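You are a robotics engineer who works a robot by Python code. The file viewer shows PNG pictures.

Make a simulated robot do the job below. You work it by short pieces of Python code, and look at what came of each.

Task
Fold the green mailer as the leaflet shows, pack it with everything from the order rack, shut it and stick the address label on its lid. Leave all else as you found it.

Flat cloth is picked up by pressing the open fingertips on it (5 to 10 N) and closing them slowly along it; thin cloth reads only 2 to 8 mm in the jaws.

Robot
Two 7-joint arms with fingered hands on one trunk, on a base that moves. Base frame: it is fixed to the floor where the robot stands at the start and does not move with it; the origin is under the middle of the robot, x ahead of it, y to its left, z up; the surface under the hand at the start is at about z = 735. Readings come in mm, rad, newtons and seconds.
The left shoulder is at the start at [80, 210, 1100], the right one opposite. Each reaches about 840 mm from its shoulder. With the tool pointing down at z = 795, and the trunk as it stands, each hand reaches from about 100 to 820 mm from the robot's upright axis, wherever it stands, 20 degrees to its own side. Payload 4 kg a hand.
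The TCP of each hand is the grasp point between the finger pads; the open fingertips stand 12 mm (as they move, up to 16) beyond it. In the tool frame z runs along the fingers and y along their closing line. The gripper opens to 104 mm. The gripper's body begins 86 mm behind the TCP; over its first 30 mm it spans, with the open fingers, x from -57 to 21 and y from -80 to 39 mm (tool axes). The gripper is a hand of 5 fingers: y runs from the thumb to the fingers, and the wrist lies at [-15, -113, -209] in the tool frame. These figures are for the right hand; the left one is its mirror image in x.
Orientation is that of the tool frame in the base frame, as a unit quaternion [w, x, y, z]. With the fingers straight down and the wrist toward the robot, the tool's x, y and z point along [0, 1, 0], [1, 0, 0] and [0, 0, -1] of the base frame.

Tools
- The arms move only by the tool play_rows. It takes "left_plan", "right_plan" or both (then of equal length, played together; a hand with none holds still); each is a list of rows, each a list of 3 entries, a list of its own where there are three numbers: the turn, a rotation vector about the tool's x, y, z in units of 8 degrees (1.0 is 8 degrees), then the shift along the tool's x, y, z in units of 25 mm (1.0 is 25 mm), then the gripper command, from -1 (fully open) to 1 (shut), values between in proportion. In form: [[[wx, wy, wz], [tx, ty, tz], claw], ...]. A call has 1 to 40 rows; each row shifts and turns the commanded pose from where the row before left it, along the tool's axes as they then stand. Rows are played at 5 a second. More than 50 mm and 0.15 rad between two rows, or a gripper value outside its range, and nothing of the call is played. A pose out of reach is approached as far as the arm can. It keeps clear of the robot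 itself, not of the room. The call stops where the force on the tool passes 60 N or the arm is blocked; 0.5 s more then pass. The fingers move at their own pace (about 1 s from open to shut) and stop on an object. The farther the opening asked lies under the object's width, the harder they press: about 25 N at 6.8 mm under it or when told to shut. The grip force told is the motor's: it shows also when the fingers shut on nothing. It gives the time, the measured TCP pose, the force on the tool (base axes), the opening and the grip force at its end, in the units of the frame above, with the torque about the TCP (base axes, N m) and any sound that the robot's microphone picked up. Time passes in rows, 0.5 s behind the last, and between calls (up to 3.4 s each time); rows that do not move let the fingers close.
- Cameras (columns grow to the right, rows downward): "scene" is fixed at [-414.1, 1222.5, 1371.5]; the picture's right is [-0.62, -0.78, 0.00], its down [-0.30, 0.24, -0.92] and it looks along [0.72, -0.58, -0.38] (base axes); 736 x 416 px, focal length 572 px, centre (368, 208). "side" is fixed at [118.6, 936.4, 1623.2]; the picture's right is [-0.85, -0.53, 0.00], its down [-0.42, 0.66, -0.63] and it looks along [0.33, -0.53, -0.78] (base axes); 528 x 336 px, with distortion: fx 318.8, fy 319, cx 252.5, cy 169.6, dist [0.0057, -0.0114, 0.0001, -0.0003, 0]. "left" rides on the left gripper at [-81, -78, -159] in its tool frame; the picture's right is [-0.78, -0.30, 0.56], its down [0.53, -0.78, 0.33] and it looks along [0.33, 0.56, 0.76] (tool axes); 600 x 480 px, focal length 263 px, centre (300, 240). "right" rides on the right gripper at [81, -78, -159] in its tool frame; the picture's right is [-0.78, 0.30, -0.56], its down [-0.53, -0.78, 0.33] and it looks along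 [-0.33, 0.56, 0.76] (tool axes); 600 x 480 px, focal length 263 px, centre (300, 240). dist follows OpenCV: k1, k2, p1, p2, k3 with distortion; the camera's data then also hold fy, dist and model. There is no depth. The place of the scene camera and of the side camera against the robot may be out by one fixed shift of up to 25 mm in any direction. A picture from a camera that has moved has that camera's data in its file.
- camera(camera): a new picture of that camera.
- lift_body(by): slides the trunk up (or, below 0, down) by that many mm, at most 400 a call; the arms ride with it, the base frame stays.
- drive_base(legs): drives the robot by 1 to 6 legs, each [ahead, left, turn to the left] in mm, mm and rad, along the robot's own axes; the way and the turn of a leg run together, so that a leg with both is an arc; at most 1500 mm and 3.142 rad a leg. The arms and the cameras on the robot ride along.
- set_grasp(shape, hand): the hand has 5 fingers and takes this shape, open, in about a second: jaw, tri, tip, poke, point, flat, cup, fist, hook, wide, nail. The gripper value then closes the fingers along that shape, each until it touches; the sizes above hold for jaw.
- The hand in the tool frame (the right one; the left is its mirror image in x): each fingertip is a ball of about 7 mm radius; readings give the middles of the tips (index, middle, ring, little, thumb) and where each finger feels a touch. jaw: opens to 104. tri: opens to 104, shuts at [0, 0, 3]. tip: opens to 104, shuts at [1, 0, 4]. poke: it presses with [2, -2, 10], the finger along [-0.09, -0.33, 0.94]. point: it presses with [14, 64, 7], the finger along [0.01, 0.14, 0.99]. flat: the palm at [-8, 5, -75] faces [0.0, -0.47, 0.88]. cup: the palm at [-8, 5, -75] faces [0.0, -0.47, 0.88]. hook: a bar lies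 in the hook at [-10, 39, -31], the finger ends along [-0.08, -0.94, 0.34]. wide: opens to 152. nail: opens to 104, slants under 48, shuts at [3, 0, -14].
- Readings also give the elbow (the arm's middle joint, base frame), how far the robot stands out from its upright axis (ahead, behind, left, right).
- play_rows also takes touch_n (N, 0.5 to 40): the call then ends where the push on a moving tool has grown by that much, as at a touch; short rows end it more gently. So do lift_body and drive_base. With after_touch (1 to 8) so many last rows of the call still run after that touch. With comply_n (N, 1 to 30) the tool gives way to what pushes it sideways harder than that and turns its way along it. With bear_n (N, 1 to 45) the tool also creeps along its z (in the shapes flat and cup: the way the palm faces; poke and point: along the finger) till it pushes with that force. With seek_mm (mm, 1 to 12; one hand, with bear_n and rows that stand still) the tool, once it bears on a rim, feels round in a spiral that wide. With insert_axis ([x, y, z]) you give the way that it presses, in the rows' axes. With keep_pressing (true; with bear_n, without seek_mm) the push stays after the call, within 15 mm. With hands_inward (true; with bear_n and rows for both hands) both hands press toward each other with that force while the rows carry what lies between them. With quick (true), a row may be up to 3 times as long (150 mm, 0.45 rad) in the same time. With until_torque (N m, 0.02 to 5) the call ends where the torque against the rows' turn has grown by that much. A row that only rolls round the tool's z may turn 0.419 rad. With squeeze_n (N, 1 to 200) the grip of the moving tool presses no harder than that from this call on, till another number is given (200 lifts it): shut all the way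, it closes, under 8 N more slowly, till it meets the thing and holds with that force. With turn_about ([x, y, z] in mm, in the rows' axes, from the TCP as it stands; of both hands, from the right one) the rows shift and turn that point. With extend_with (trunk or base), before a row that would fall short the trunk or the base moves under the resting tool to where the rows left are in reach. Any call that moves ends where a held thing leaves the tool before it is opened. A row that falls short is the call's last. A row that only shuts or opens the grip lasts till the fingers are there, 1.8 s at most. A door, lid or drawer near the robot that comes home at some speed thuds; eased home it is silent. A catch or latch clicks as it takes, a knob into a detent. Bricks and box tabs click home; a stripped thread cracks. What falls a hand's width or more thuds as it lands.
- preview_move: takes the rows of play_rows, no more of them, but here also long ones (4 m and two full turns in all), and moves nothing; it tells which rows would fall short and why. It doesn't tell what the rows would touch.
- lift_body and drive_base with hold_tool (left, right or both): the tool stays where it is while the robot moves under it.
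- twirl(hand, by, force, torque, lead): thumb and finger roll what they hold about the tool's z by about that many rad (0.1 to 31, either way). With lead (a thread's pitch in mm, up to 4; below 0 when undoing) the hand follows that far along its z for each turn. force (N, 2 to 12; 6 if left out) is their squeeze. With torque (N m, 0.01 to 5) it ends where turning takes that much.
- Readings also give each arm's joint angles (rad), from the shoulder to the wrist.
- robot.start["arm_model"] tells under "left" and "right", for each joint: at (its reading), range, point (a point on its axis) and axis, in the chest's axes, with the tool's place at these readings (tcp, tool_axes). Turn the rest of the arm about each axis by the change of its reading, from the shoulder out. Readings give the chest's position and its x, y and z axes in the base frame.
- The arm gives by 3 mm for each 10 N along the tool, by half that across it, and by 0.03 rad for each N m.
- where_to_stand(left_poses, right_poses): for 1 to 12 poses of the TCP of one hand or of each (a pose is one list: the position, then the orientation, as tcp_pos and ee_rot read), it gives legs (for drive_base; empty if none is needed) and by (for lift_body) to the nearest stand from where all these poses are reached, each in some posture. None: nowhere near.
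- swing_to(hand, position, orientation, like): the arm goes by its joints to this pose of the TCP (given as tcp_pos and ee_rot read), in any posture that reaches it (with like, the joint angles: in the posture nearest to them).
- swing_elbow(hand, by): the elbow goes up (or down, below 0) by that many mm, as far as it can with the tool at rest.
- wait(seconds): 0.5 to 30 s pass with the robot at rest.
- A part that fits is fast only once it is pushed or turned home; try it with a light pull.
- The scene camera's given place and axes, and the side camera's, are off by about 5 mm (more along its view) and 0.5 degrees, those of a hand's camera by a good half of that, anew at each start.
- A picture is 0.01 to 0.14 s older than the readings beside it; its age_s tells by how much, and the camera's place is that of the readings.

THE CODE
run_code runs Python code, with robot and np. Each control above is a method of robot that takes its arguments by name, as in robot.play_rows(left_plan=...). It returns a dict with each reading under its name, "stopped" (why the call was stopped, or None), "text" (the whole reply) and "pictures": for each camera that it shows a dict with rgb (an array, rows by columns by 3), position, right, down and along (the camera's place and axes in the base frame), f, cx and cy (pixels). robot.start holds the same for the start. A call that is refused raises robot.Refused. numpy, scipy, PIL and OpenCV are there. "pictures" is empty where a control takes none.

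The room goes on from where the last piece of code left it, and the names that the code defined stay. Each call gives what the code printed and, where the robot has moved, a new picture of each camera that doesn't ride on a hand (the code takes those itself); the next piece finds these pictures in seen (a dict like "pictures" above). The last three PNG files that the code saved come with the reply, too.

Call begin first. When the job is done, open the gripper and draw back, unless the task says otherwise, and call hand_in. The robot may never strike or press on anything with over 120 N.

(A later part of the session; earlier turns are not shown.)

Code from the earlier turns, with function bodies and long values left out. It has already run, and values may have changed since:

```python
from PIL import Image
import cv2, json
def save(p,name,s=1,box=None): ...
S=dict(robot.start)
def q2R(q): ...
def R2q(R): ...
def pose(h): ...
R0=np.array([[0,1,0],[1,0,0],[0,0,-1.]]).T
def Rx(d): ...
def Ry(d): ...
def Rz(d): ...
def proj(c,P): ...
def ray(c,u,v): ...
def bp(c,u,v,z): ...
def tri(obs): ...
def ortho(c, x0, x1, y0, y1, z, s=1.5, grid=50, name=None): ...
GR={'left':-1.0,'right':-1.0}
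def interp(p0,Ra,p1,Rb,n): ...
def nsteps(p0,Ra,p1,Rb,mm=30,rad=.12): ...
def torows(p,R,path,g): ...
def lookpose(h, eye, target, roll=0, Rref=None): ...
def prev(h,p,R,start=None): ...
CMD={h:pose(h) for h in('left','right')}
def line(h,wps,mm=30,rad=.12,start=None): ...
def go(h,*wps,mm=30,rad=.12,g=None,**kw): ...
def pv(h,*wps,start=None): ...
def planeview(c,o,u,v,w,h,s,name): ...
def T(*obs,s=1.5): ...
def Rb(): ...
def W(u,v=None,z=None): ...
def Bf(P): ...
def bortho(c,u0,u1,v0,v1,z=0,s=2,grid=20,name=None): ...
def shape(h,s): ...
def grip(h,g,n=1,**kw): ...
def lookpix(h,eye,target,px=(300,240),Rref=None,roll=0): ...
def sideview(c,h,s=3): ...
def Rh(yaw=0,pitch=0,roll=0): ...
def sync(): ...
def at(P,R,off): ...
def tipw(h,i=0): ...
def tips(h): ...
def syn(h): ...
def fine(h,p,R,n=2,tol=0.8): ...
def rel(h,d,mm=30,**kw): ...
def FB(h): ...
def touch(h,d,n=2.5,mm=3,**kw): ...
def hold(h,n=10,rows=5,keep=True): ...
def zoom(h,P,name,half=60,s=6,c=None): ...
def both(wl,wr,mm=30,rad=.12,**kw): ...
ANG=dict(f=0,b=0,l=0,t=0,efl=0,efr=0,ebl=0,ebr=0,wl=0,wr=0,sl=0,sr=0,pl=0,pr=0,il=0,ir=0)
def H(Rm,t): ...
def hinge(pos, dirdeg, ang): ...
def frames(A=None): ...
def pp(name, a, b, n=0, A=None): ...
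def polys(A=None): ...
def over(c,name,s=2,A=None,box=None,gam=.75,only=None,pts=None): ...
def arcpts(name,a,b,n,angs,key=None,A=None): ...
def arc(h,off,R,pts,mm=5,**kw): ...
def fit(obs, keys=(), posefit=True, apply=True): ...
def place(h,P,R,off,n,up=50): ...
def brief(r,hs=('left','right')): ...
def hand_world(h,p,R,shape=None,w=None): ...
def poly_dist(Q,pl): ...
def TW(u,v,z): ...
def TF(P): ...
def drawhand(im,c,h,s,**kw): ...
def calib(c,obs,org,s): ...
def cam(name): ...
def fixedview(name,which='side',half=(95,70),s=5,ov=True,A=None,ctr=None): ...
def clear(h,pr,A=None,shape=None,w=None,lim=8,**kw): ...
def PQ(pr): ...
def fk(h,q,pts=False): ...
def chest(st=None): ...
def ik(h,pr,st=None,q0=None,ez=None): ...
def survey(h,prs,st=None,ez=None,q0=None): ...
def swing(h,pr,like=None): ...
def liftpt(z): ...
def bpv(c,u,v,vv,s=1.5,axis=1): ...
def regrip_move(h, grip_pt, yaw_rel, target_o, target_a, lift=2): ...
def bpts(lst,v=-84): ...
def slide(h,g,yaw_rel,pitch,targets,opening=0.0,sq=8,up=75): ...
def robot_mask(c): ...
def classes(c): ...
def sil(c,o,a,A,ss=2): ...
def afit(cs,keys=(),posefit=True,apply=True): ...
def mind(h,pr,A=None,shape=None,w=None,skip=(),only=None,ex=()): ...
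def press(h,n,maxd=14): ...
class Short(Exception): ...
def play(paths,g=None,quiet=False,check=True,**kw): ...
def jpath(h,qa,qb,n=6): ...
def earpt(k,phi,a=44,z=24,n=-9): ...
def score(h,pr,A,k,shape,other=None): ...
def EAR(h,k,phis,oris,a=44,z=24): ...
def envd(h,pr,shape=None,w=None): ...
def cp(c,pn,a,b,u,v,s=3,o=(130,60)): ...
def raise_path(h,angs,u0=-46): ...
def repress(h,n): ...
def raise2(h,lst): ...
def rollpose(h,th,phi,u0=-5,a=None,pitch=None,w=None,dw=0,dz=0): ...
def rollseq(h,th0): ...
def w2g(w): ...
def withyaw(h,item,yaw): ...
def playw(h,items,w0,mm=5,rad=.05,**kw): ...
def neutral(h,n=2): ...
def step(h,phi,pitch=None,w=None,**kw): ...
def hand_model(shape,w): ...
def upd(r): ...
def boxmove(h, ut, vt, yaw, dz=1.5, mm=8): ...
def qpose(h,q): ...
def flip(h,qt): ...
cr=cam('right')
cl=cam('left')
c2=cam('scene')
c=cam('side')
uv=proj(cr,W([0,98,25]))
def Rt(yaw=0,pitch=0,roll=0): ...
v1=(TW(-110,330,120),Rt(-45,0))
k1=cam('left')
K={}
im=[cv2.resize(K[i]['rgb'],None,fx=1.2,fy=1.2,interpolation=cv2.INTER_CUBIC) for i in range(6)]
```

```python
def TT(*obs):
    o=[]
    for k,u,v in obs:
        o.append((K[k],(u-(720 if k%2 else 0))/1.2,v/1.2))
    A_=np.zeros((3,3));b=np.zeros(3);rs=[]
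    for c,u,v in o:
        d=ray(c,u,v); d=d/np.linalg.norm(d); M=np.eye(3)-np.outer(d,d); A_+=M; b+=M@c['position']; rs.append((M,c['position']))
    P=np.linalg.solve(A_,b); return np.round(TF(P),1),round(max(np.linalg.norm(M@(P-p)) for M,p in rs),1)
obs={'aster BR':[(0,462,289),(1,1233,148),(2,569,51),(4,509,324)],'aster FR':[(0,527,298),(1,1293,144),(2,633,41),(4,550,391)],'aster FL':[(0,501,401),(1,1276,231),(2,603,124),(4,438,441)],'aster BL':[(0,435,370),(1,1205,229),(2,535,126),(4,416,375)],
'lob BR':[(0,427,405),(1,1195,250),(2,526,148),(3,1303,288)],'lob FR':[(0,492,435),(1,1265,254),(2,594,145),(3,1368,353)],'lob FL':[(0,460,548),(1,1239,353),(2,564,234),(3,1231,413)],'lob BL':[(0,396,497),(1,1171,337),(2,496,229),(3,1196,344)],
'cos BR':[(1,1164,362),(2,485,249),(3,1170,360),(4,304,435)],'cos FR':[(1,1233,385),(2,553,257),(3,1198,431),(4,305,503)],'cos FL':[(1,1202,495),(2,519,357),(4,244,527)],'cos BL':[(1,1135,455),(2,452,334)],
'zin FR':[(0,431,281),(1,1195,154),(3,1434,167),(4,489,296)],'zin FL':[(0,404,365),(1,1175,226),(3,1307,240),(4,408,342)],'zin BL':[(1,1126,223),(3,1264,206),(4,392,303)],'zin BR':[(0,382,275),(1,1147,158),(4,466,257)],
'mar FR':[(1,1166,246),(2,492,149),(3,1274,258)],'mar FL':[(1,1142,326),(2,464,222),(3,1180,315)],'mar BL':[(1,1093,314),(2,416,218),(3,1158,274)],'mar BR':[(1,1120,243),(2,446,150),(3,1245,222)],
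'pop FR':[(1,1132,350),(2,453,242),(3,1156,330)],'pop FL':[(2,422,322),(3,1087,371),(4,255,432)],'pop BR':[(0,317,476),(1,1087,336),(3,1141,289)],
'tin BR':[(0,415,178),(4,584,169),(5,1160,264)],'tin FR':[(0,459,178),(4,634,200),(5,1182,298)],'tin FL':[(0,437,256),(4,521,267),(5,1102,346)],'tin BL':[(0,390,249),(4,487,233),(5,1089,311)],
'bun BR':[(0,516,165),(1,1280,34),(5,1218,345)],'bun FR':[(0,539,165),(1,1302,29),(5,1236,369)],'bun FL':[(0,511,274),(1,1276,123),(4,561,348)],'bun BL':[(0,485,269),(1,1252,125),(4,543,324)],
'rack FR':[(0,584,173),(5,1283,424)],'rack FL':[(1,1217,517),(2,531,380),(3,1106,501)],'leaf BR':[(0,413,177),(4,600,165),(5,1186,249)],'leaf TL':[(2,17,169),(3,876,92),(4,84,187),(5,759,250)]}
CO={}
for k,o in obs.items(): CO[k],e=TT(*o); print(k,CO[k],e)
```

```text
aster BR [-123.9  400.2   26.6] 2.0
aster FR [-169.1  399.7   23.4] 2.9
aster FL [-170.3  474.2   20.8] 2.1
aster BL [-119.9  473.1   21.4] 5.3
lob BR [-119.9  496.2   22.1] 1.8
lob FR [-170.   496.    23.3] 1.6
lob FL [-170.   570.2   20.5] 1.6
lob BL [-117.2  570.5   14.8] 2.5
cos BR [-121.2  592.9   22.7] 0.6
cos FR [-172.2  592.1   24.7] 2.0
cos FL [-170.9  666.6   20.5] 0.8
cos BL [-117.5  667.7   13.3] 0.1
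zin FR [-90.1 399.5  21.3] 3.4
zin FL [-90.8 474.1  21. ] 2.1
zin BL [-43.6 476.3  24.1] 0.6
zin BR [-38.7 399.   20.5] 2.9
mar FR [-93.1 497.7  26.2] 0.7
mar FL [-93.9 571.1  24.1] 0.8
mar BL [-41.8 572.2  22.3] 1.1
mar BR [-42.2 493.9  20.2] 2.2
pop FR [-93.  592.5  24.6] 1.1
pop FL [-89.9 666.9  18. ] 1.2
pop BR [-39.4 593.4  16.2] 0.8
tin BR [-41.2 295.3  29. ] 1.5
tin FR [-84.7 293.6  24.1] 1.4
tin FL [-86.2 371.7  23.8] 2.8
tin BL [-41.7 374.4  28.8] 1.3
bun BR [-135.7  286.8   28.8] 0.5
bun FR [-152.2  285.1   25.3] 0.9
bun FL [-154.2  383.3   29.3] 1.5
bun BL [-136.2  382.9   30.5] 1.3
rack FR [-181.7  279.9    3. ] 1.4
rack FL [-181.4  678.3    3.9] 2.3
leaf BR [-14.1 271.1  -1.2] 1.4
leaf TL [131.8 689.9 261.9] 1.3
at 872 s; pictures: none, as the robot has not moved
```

```python
IT={'aster':[-145.5,436.8,22.5,50,74,5.5,0],'lobelia':[-145.5,533.3,22.5,50,74,5.5,0],'cosmos':[-145.5,629.7,22.5,50,74,5.5,0],
'zinnia':[-66.5,436.8,22.5,50,74,5.5,0],'marigold':[-66.5,533.3,22.5,50,74,5.5,0],'poppy':[-66.5,629.7,22.5,50,74,5.5,0],
'tin':[-63.5,333.7,29,45,78,13,0],'bundle':[-144.7,334.5,29,17,97,12,0]}
def corners(it):
    u,v,z,a,b,t,y=it; c_,s_=np.cos(np.radians(y)),np.sin(np.radians(y))
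    return np.array([TW(u+c_*i*a/2-s_*j*b/2,v+s_*i*a/2+c_*j*b/2,z-k*t) for k in(0,1) for i,j in((-1,-1),(1,-1),(1,1),(-1,1))])
def itover(c,name,s=3,box=None,items=None):
    im=cv2.resize(np.ascontiguousarray(c['rgb']),None,fx=s,fy=s,interpolation=cv2.INTER_CUBIC); ov=im.copy()
    for k,it in (items or IT).items():
        uv=proj(c,corners(it))*s
        if np.abs(uv).max()>6000: continue
        for a,b in [(0,1),(1,2),(2,3),(3,0),(0,4),(3,7),(4,7),(1,5),(2,6),(4,5),(6,7)]:
            cv2.line(ov,tuple((uv[a]*8-4).astype(int).tolist()),tuple((uv[b]*8-4).astype(int).tolist()),(0,255,255),1,cv2.LINE_AA,3)
    im=cv2.addWeighted(ov,.6,im,.4,0)
    if box: im=im[int(box[1]*s):int(box[3]*s),int(box[0]*s):int(box[2]*s)]
    Image.fromarray(im).save(name)
itover(K[4],'a1.png',4,(300,120,600,390)); itover(K[1],'a2.png',3.5,(290,10,540,430))
c2=cam('scene'); itover(c2,'a3.png',5.5,(175,255,395,385))
prs=[(TW(-66,630,23),Rt()),(TW(-145,630,23),Rt()),(TW(-145,334,25),Rt()),(W([0,38,15]),Rh()),(W([0,-42,15]),Rh()),(W([0,-42,100]),Rh())]
survey('left',prs,q0=S['left_joint angles']); print(S['chest position'])
```

```text
left err 0 q [ 0.74  0.84 -0.28  0.91  0.54 -1.17 -0.57] elbow [ 71. 743. 901.] sw 522
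   left err 0 q [ 0.88  0.63 -0.26  1.25  0.53 -1.34 -0.62] elbow [ 19. 721. 862.] sw 463
   left err 0 q [ 0.41  0.32 -0.53  1.73  0.08 -1.37  0.15] elbow [ -5. 632. 825.] sw 358
   left err 0 q [-0.47  0.86 -0.58  0.93 -0.07 -1.28  0.92] elbow [134. 513. 907.] sw 518
   left err 0 q [-0.7   1.07 -0.57  0.52 -0.06 -1.16  1.05] elbow [143. 444. 957.] sw 570
   left err 0 q [-0.67  1.15 -0.55  0.67 -0.02 -1.36  0.96] elbow [157. 444. 977.] sw 553
[-131.1, 371.0, 1114.3]
at 874 s; pictures: a1.png, a2.png, a3.png
```

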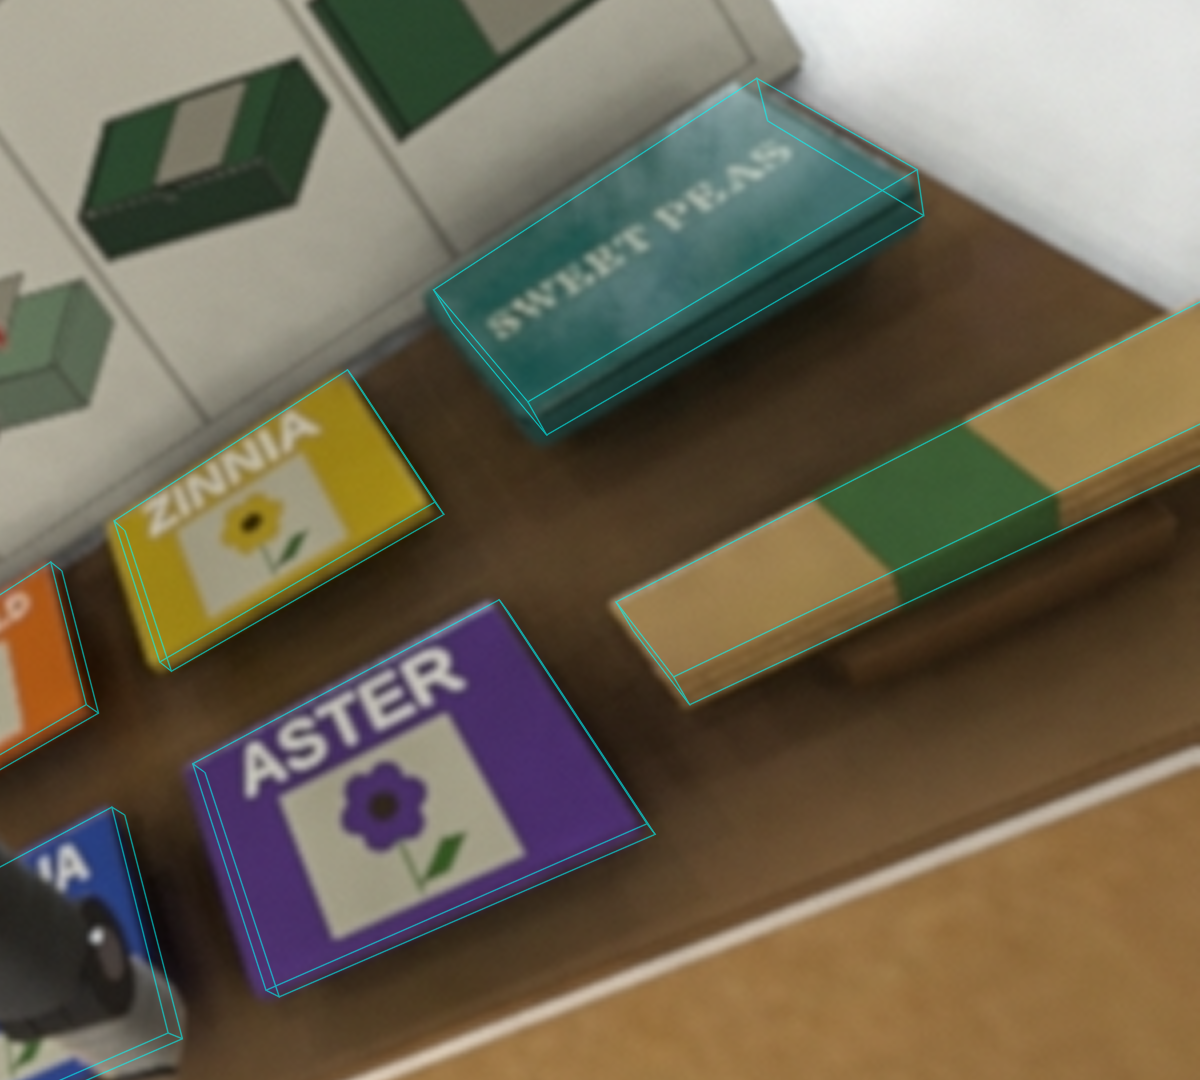

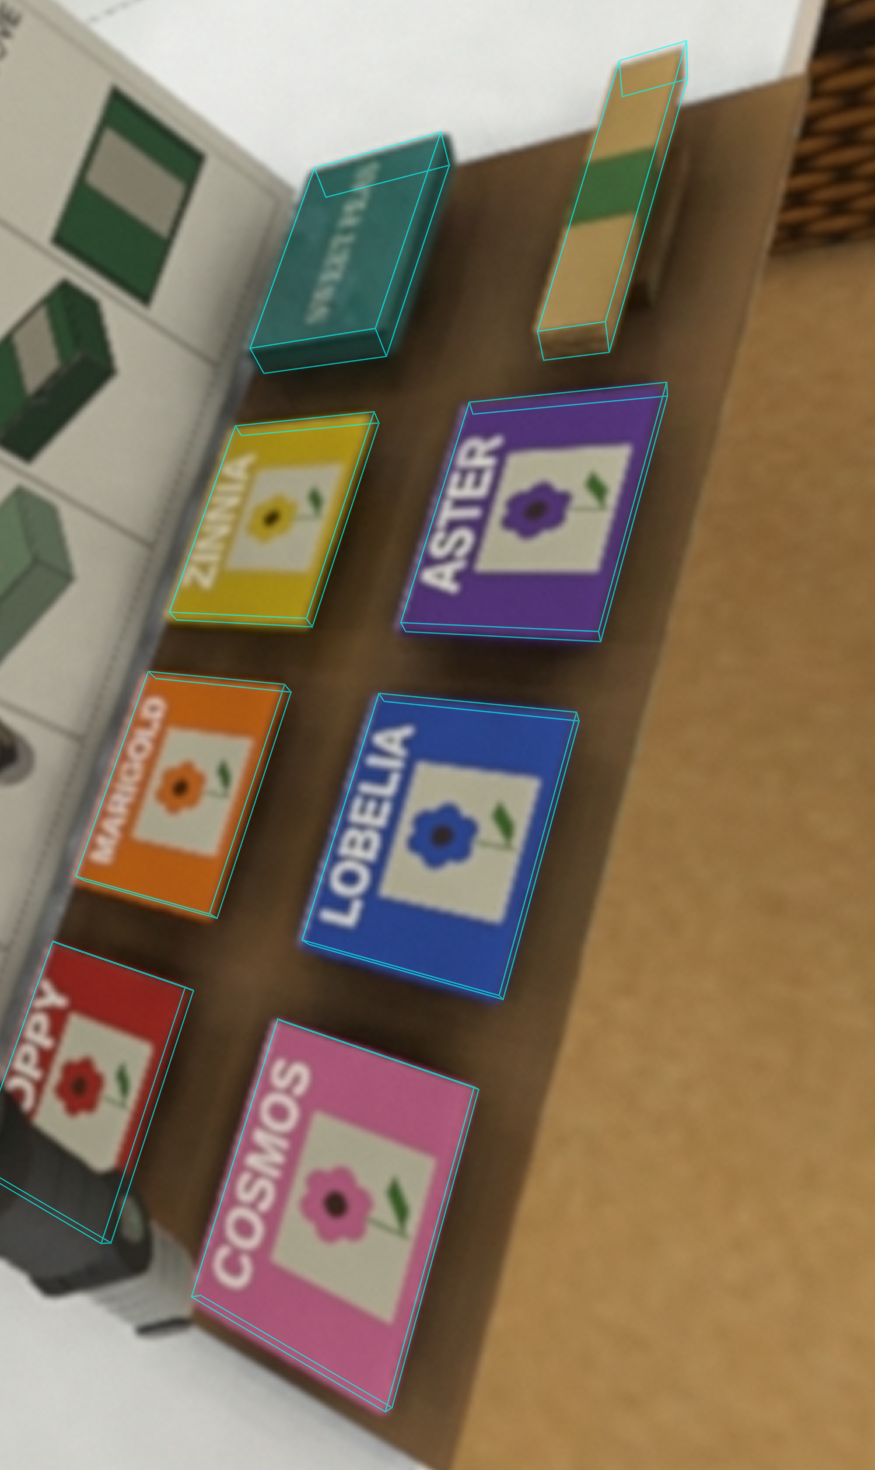

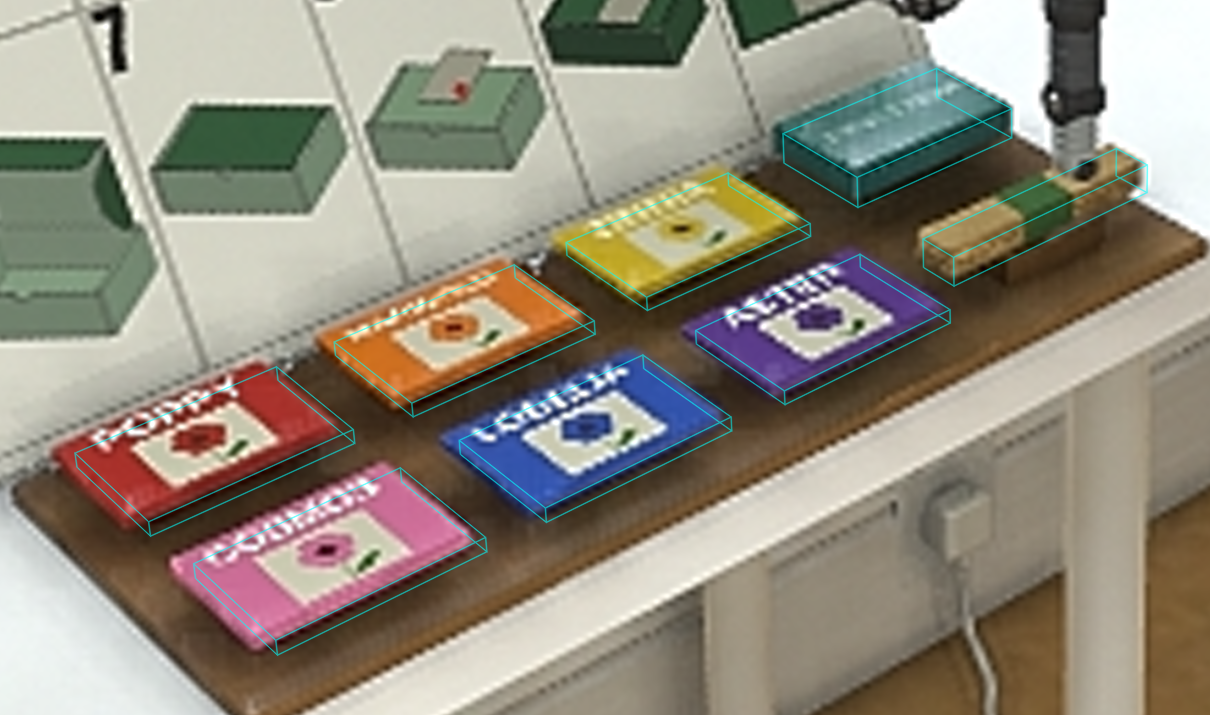

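```python
go('right',(W([-210,-230,150]),Rh(10,10)),quiet=True)
grip('left',1,3)
p=TW(-145.5,437.5,0)
go('left',(p+[0,0,80],Rt()),quiet=True); fine('left',p+[0,0,42],Rt()); tips('left')
r=go('left',p+[0,0,25],mm=1,touch_n=1.5); print([np.round(TF(tipw('left',i)),1) for i in (0,1,4)], S.get('left_touch'))
syn('left'); rel('left',[0,0,25],mm=10,quiet=True)
```

```text
left tips B: [[-57.6, 458.7, 39.2], [-61.3, 476.1, 40.6], [-66.1, 491.4, 109.1], [-68.6, 503.6, 114.0], [-62.3, 465.6, 42.1]] elbow [-0.2, 658.3, 831.6] q [0.646, 0.398, -0.459, 1.71, 0.279, -1.417, -0.122]
t=888 stop=stopped in row 11 (left hand): the force on the tool changed by as muc | left F=[0.0, 0.1, 2.3] w=0.0 ff=25.2
  err left [ 2.6  1.  10.6] [ 0.    -0.    -0.003]
[array([-140.1,  430. ,   31.8]), array([-143. ,  447.5,   33.2]), array([-144.5,  437.1,   34.7])] [[-4.3, 5.9, 3.4], [11.4, 5.5, 2.6], [28.1, 6.3, 1.5], None, [-0.5, -3.6, 1.3]]
at 889 s; pictures: scene, side
```

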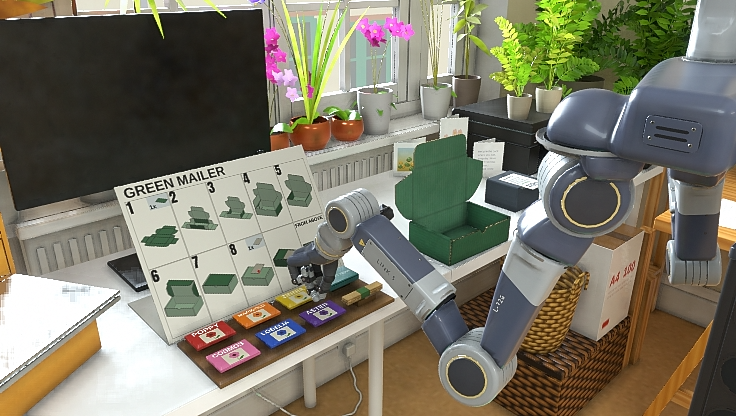

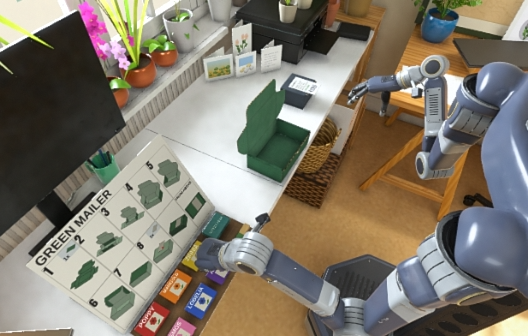

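```python
def pick(k,z,wopen,sq=6,du=0.5,dv=0.5):
    u,v=IT[k][:2]; p=TW(u+du,v+dv,0); h='left'
    if abs(GR[h]-w2g(wopen))>.01: grip(h,w2g(wopen),3,squeeze_n=200)
    go(h,(p+[0,0,75],Rt()),quiet=True); fine(h,p+[0,0,48],Rt())
    r=go(h,(p+[0,0,z],Rt()),mm=4,touch_n=3,quiet=True)
    if r['stopped']: raise Short('touched on the way down')
    fine(h,p+[0,0,z],Rt(),n=1)
    print('tips',[np.round(TF(tipw(h,i)),1).tolist() for i in (0,1,4)])
    r=grip(h,1.0,6,squeeze_n=sq); brief(r,[h])
    syn(h); rel(h,[0,0,12],mm=4,quiet=True); r=rel(h,[0,0,30],mm=10); 
    return r
pick('aster',22.5,63)
cl=cam('left'); save(cl,'a1.png',3,(200,130,480,440))
c2=cam('scene'); save(c2,'a2.png',6,(250,230,390,340))
```

```text
tips [[-106.1, 427.9, 18.9], [-107.0, 444.2, 19.0], [-183.9, 435.9, 19.4]]
t=900 stop= | left F=[-0.2, 0.1, 0.8] w=46.4 ff=6.5
  | left_touch: [[-8.9, 23.5, 1.6], [9.3, 23.2, 2.1], -, -, [0.1, -26.2, 2.6]]
t=903 stop= | left F=[0.4, -0.4, 0.4] w=46.4 ff=5.9
  | left_touch: [[-8.8, 24.6, 1.1], [8.6, 24.4, 2.0], -, -, [0.0, -27.3, 3.3]]
  err left [-1.1  0.9 -0.1] [-0.    -0.    -0.001]
at 903 s; pictures: scene, side, a1.png, a2.png
```

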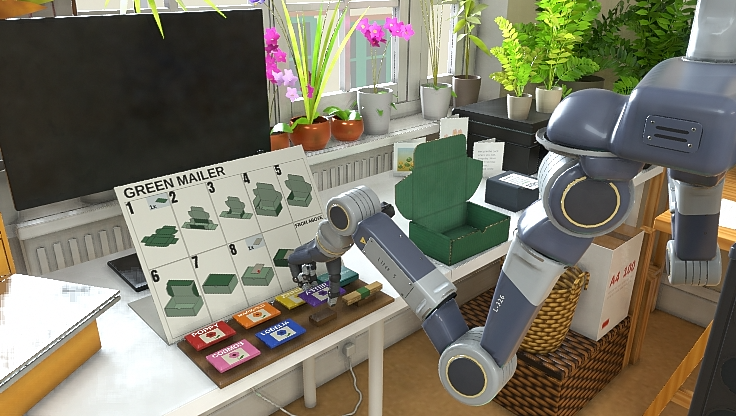

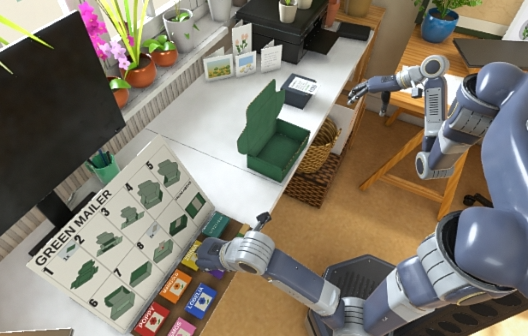

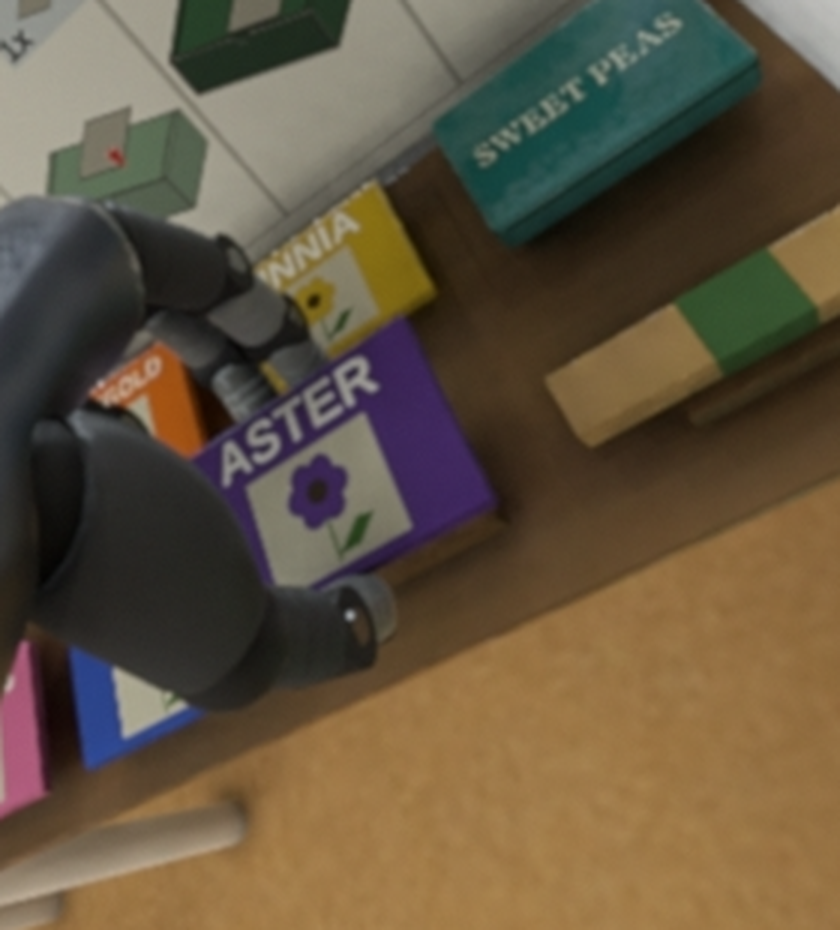

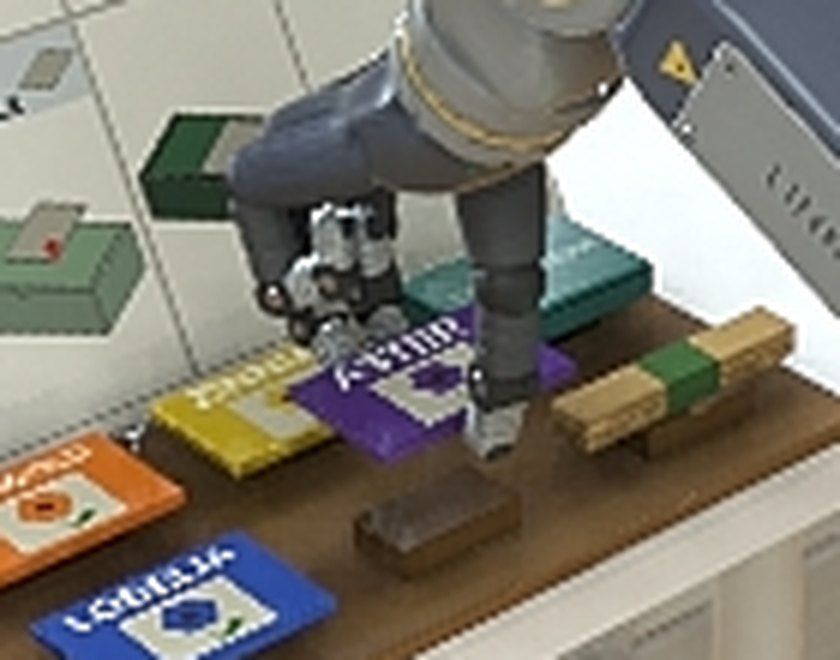

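```python
def place(u,v,z,wopen,yaw=0):
    h='left'; syn(h); R=Rh(yaw,0); p=W([u,v,0]); t=TF(CMD[h][0])
    print(clear(h,(p+[0,0,z],R),None,'tri',wopen,lim=12))
    go(h,(TW(max(t[0],-130),t[1],110),Rt()),(p+[0,0,110],R),mm=22,quiet=True); fine(h,p+[0,0,100],R)
    go(h,(p+[0,0,z+14],R),mm=10,touch_n=2,quiet=True); fine(h,p+[0,0,z+14],R,n=1)
    r=go(h,(p+[0,0,z-8],R),mm=1.5,touch_n=1.5,quiet=True)
    print('set down at',np.round(Bf(pose(h)[0]),1),'w',S[h+'_width']); w=S[h+'_width']
    syn(h); grip(h,w2g(w+4),2); grip(h,w2g(wopen),2)
    syn(h); rel(h,[0,0,20],mm=6,quiet=True); go(h,(p+[0,0,110],R),mm=20,quiet=True)
place(0,38,13,58)
cl=cam('left'); over(cl,'a1.png',1.6)
```

```text
base/middle:-1 TABLE/middle:2 b/middle:5 f/thumb:9 il/little:10 pl/little:10 l/middle:11
t=919 stop=stopped in row 12 (left hand): the force on the tool changed by as muc | left F=[-0.7, 0.3, 0.1] w=45.8 ff=6.1
  | left_touch: [[-8.8, 23.4, 2.1], [8.9, 23.8, 2.1], -, -, [-0.9, -27.3, 2.7]]
  err left [-0.2 -0.8  8.7] [-0.    -0.    -0.001]
set down at [-0.2 37.2 13.7] w 45.8
at 924 s; pictures: scene, side, a1.png
```

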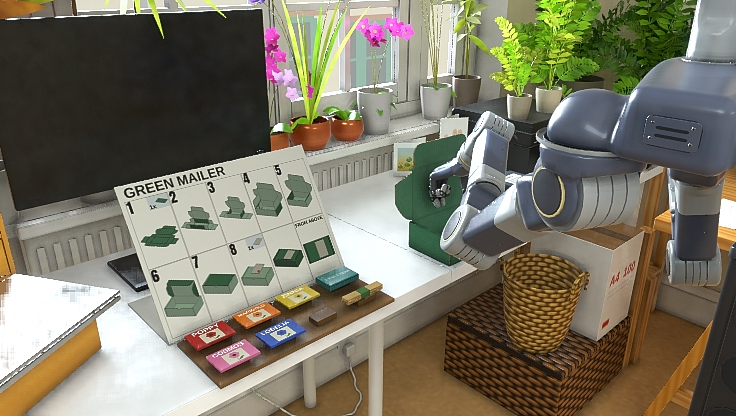

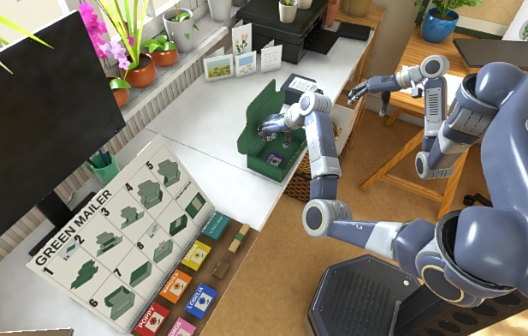

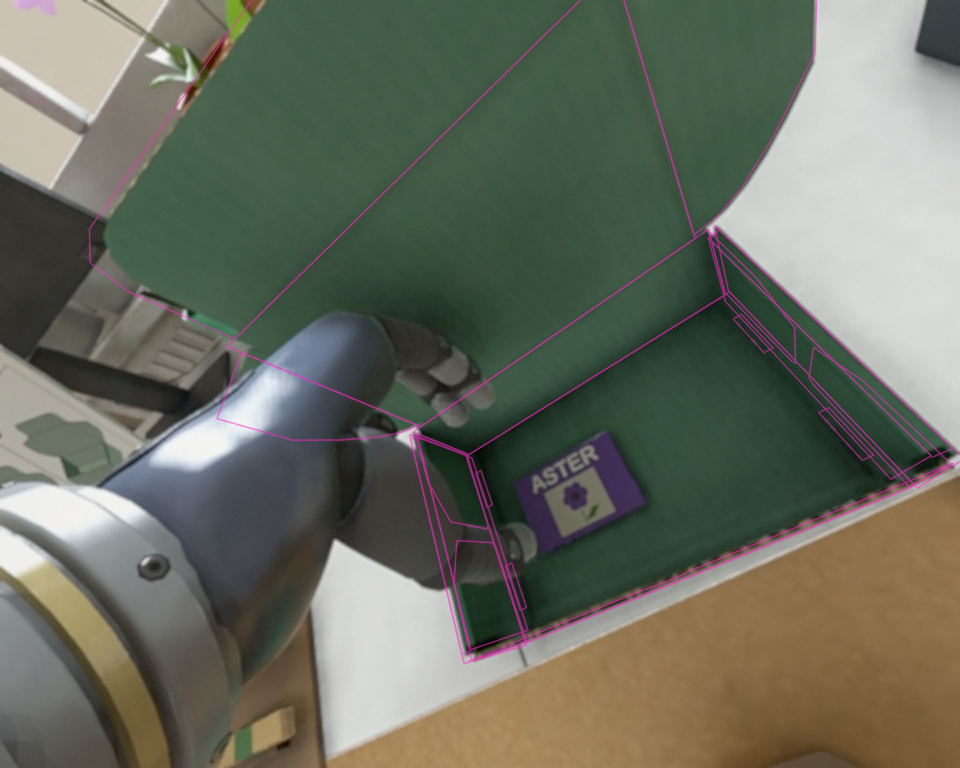

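```python
def fetch(k,z,wopen,wexp,**kw):
    u,v=IT[k][:2]
    go('left',(TW(min(u,-110),v,110),Rt()),mm=35,quiet=True)
    r=pick(k,z,wopen,**kw)
    if abs(r['left_width']-wexp)>5: raise Short('odd width %.1f'%r['left_width'])
fetch('lobelia',22.5,63,47)
cl=cam('left'); save(cl,'a1.png',2,(200,130,480,440))
place(0,-42,13,58)
cl=cam('left'); over(cl,'a2.png',1.6)
```

```text
tips [[-107.6, 526.0, 18.4], [-106.2, 542.7, 18.8], [-184.6, 534.4, 20.0]]
t=938 stop= | left F=[0.2, -0.6, -0.5] w=45.7 ff=6.4
  | left_touch: [[-8.9, 23.7, 1.4], [8.0, 24.0, 1.7], -, -, [-0.8, -27.1, 3.3]]
t=941 stop= | left F=[-0.0, -0.1, 0.4] w=45.6 ff=5.9
  | left_touch: [[-9.8, 24.4, 2.0], [7.7, 23.7, 2.0], -, -, [-1.4, -26.4, 3.0]]
  err left [ 2.3 -2.   0.4] [0. 0. 0.]
base/middle:-1 TABLE/middle:2 b/middle:5 f/thumb:9 l/middle:11
t=954 stop=stopped in row 8 (left hand): the held thing left the tool; the comman | left F=[-0.5, 0.9, -0.2] w=27.0 ff=0.0
  err left [ 0.1 -0.2  0.4] [ 0.    -0.006 -0.003]
t=955 stop=stopped in row 4 (left hand): the force on the tool changed by as much | left F=[-0.2, -0.6, -1.0] w=0.1 ff=6.5
  | left_touch: [[-6.9, -3.8, 2.5], [10.1, 0.1, 3.7], -, -, [-0.6, -6.8, 2.4]]
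  err left [-0.7  1.4 19.2] [ 0.    -0.006 -0.003]
set down at [ -0.7 -40.6  24.2] w 0.1
at 960 s; pictures: scene, side, a1.png, a2.png
```

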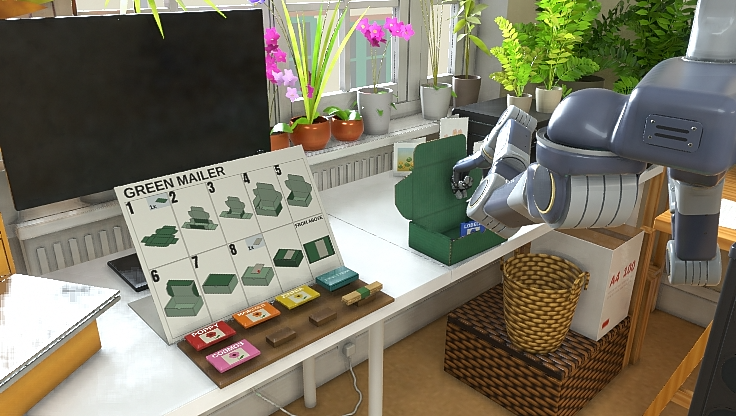

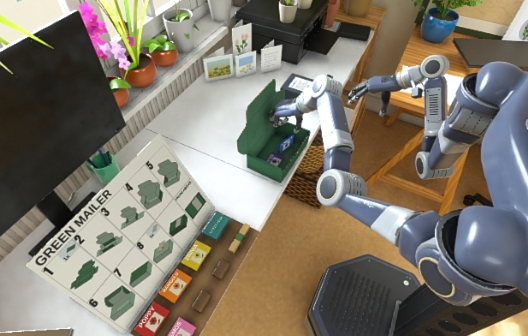

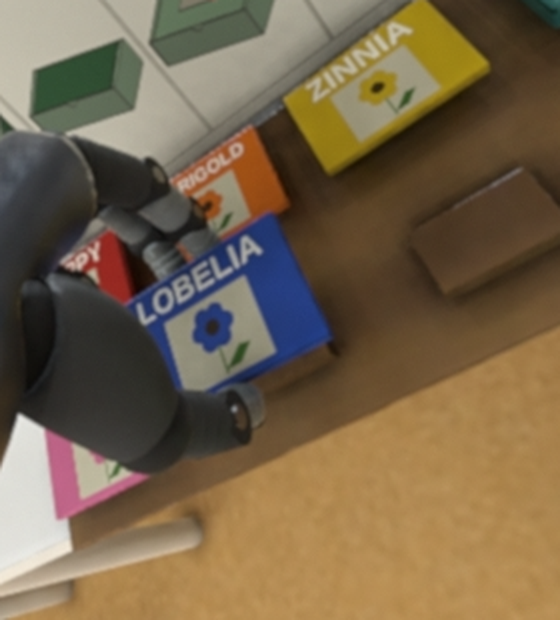

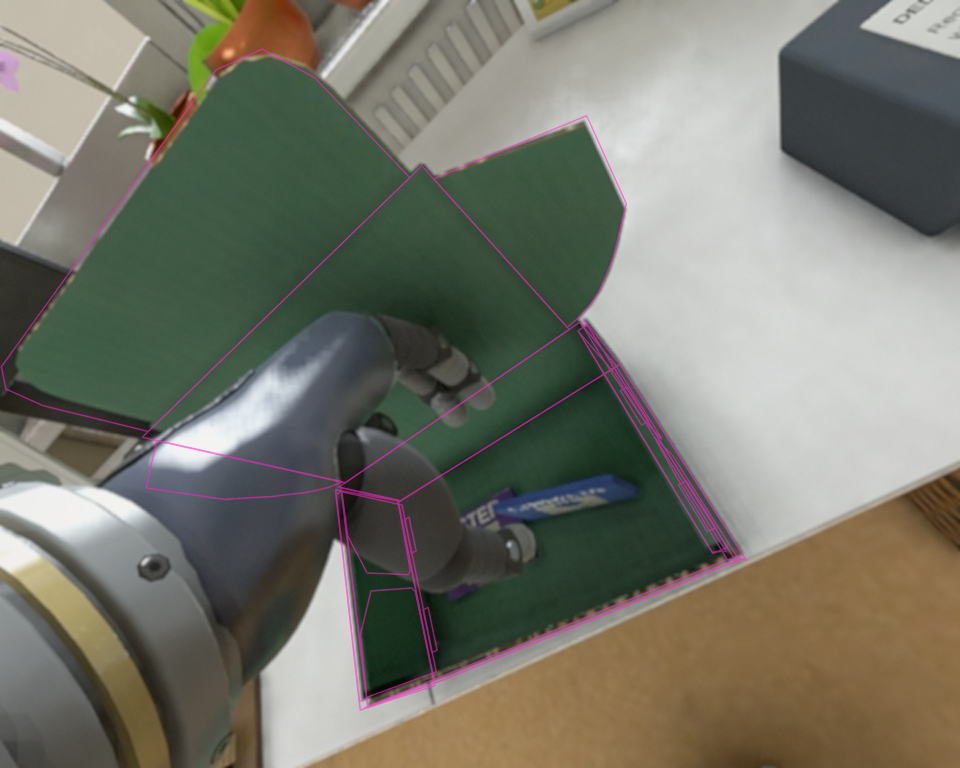

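```python
c2=cam('scene'); save(c2,'a1.png',8,(430,190,520,260))
k0=cam('left')
go('left',(W([-20,30,110]),Rh(-40,0)),mm=20,quiet=True); upd(robot.wait(seconds=.5)); k1=cam('left')
uv=proj(k1,W([0,-20,20])); print(uv); save(k1,'a2.png',4,(int(uv[0]-110),int(uv[1]-110),int(uv[0]+110),int(uv[1]+110)))
uv0=proj(k0,W([0,-20,20])); print(uv0); save(k0,'a3.png',4,(int(uv0[0]-110),int(uv0[1]-110),int(uv0[0]+110),int(uv0[1]+110)))
```

```text
[354.01385508 254.66988241]
[336.84826655 316.84327907]
at 965 s; pictures: scene, side, a1.png, a2.png, a3.png
```

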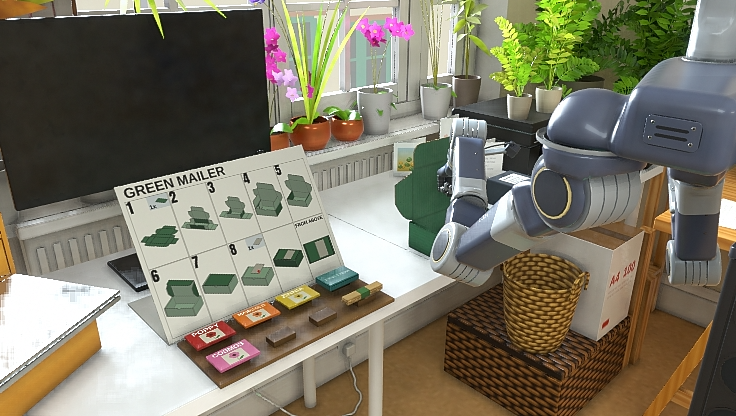

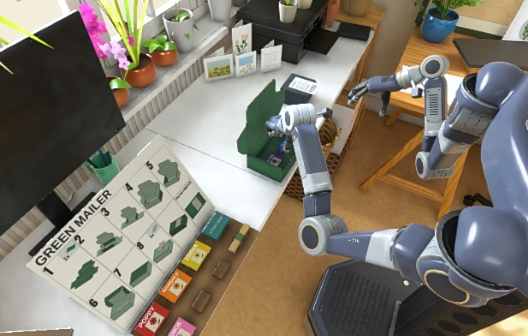

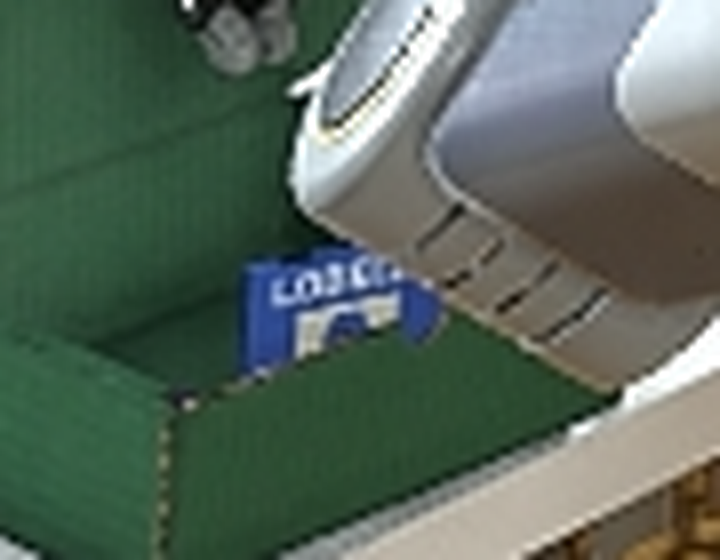

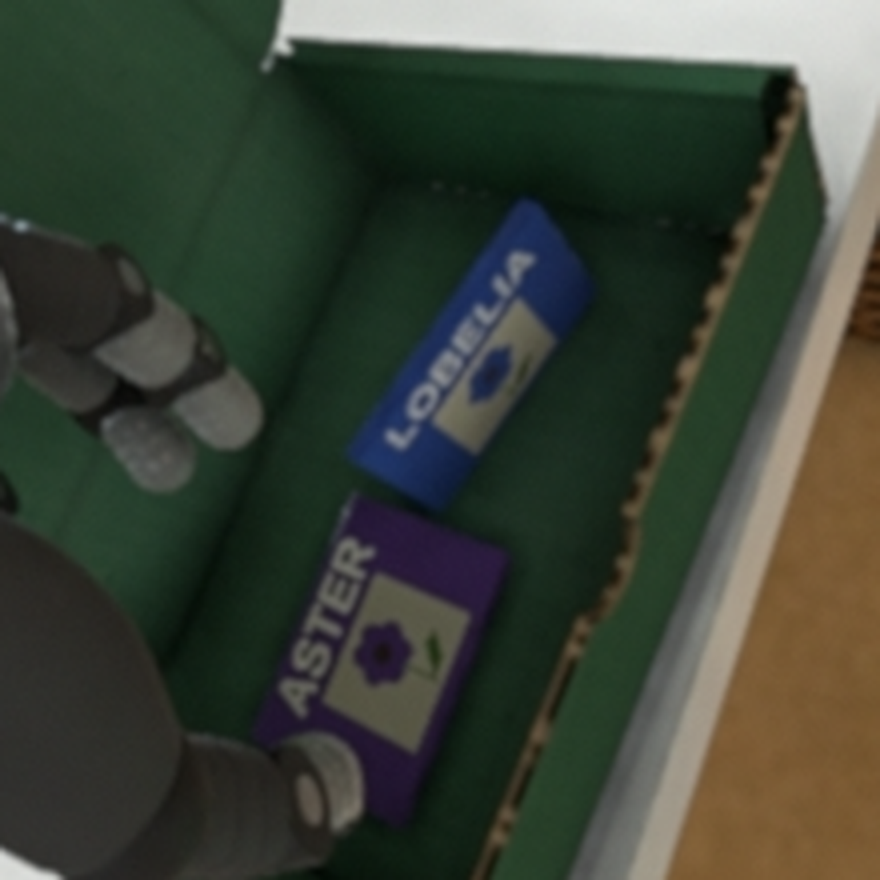

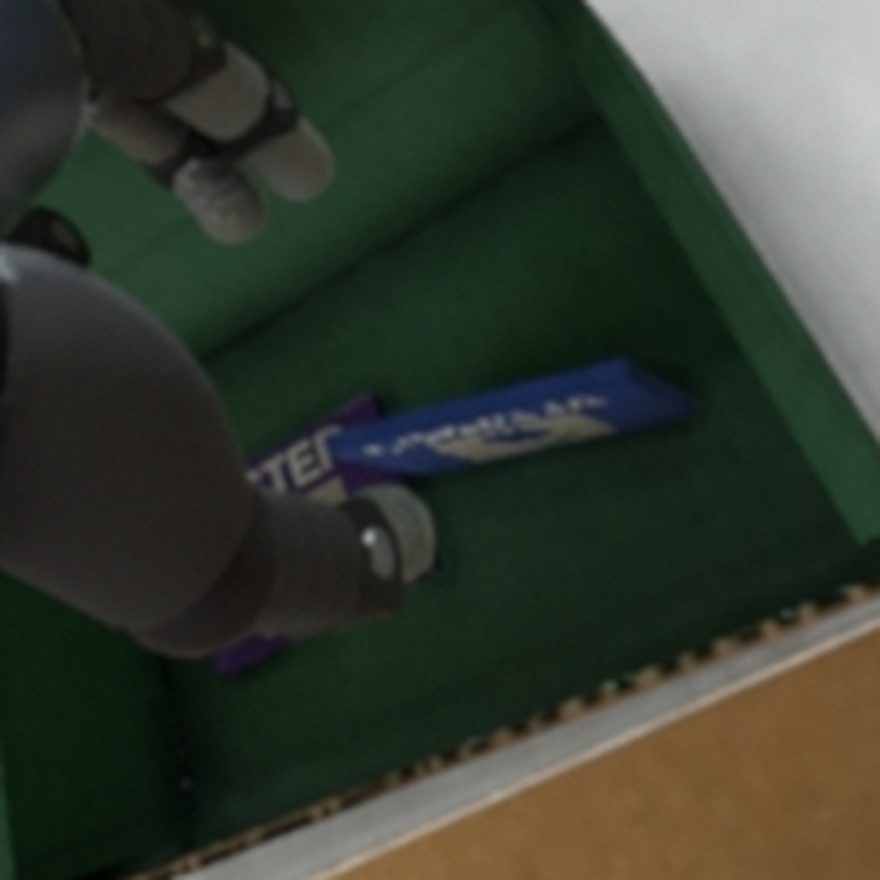

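```python
Pl,e1=tri([(k1,244+355/4,144+460/4),(k0,226+325/4,206+445/4)]); Pr,e2=tri([(k1,244+528/4,144+200/4),(k0,226+627/4,206+366/4)])
print(Bf(Pl).round(1),Bf(Pr).round(1),e1,e2)
print('aster',[Bf(bp(k1,244+a/4,144+b/4,743)).round(1) for a,b in [(355,492),(512,550),(405,828),(255,735)]])
print('foot',[Bf(bp(k1,244+a/4,144+b/4,738)).round(1) for a,b in [(440,512),(595,290)]])
```

```text
[ 2.7 -4.5 51.5] [-13.9 -77.6  52.5] [[-0.3, -0.0], [0.3, 0.3]] [[0.0, -0.0], [0.0, 0.0]]
aster [array([26. , -0.3,  7. ]), array([-24.1,  -1.4,   7. ]), array([-25.8,  73.4,   7. ]), array([24.7, 73.6,  7. ])]
foot [array([ 1.3, -4.2,  2. ]), array([-15.8, -76.6,   2. ])]
at 965 s; pictures: none, as the robot has not moved
```

```python
h='left'
print(clear(h,(W([-23,-42,46]),Rh(0,0)),None,'tri',16,lim=15))
grip(h,w2g(24),3,squeeze_n=200)
g=(W([-6,-41,46]),Rh(-13,0))
go(h,(g[0]+[0,0,50],g[1]),mm=20,quiet=True); fine(h,g[0]+[0,0,22],g[1]); go(h,g,mm=4,quiet=True)
r=grip(h,1.0,6,squeeze_n=4); brief(r,[h]); syn(h)
if not 1<r['left_width']<9: raise Short('no hold')
go(h,(g[0]+[0,0,3],g[1]),(W([-23,-42,49]),Rh(0,0)),mm=3,rad=.03,quiet=True)
go(h,(W([-23,-42,43]),Rh(0,0)),mm=1,touch_n=1.2); tips(h)
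cl=cam('left'); uv=proj(cl,W([0,-20,20])); save(cl,'a2.png',4,(int(uv[0]-110),int(uv[1]-110),int(uv[0]+110),int(uv[1]+110)))
```

```text
f/thumb:6
t=976 stop= | left F=[-0.1, -0.4, 0.4] w=0.3 ff=4.5
  | left_touch: [[-8.6, 0.2, 4.4], [8.0, -2.2, 3.8], -, -, [0.5, -5.8, 2.4]]
Traceback (most recent call last):
  File "code143", line 8, in <module>
    if not 1<r['left_width']<9: raise Short('no hold')
                                ^^^^^^^^^^^^^^^^^^^^^^
Short: no hold
at 976 s; pictures: scene, side
```

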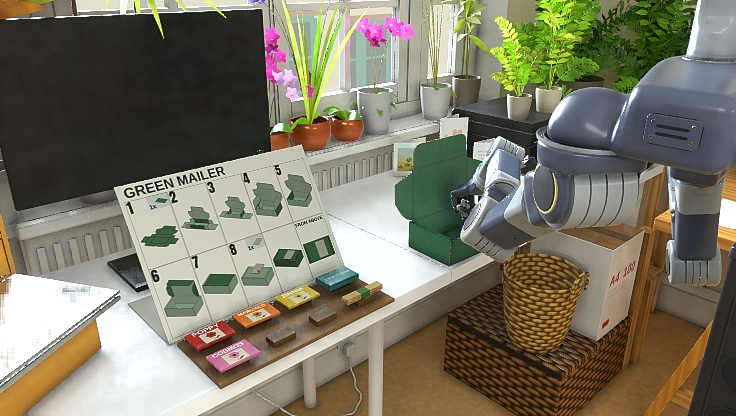

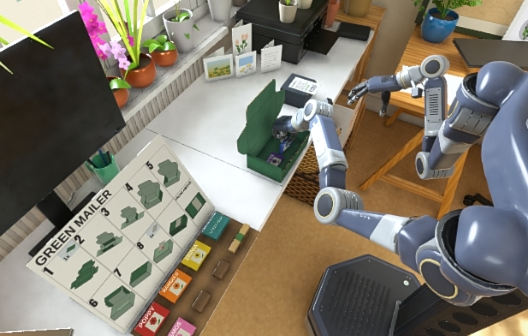

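```python
go(h,(g[0]+[0,0,3],g[1]),(W([-21,-42,49]),Rh(0,0)),mm=3,rad=.03,quiet=True)
go(h,(W([-21,-42,43]),Rh(0,0)),mm=1,touch_n=1.2); tips(h)
cl=cam('left'); uv=proj(cl,W([0,-20,20])); save(cl,'a2.png',4,(int(uv[0]-110),int(uv[1]-110),int(uv[0]+110),int(uv[1]+110)))
c=cam('side'); save(c,'a1.png',8,(245,115,325,185))
```

```text
t=982 stop=stopped in row 5 (left hand): the force on the tool changed by as much | left F=[-0.8, 0.9, 0.3] w=2.3 ff=4.2
  | left_touch: [[-10.5, 0.1, 3.4], [8.1, -1.6, 3.7], -, -, [0.2, -5.4, 3.0]]
  err left [0.1 0.8 3. ] [-0.     0.003  0.001]
left tips B: [[-15.1, -50.9, 41.7], [-17.2, -32.0, 41.5], [-25.6, -16.1, 109.3], [-26.2, -5.6, 113.5], [-32.9, -42.3, 42.8]] elbow [142.7, 455.5, 948.7] q [-0.674, 1.037, -0.588, 0.723, -0.051, -1.318, 1.045]
at 983 s; pictures: scene, side, a2.png, a1.png
```

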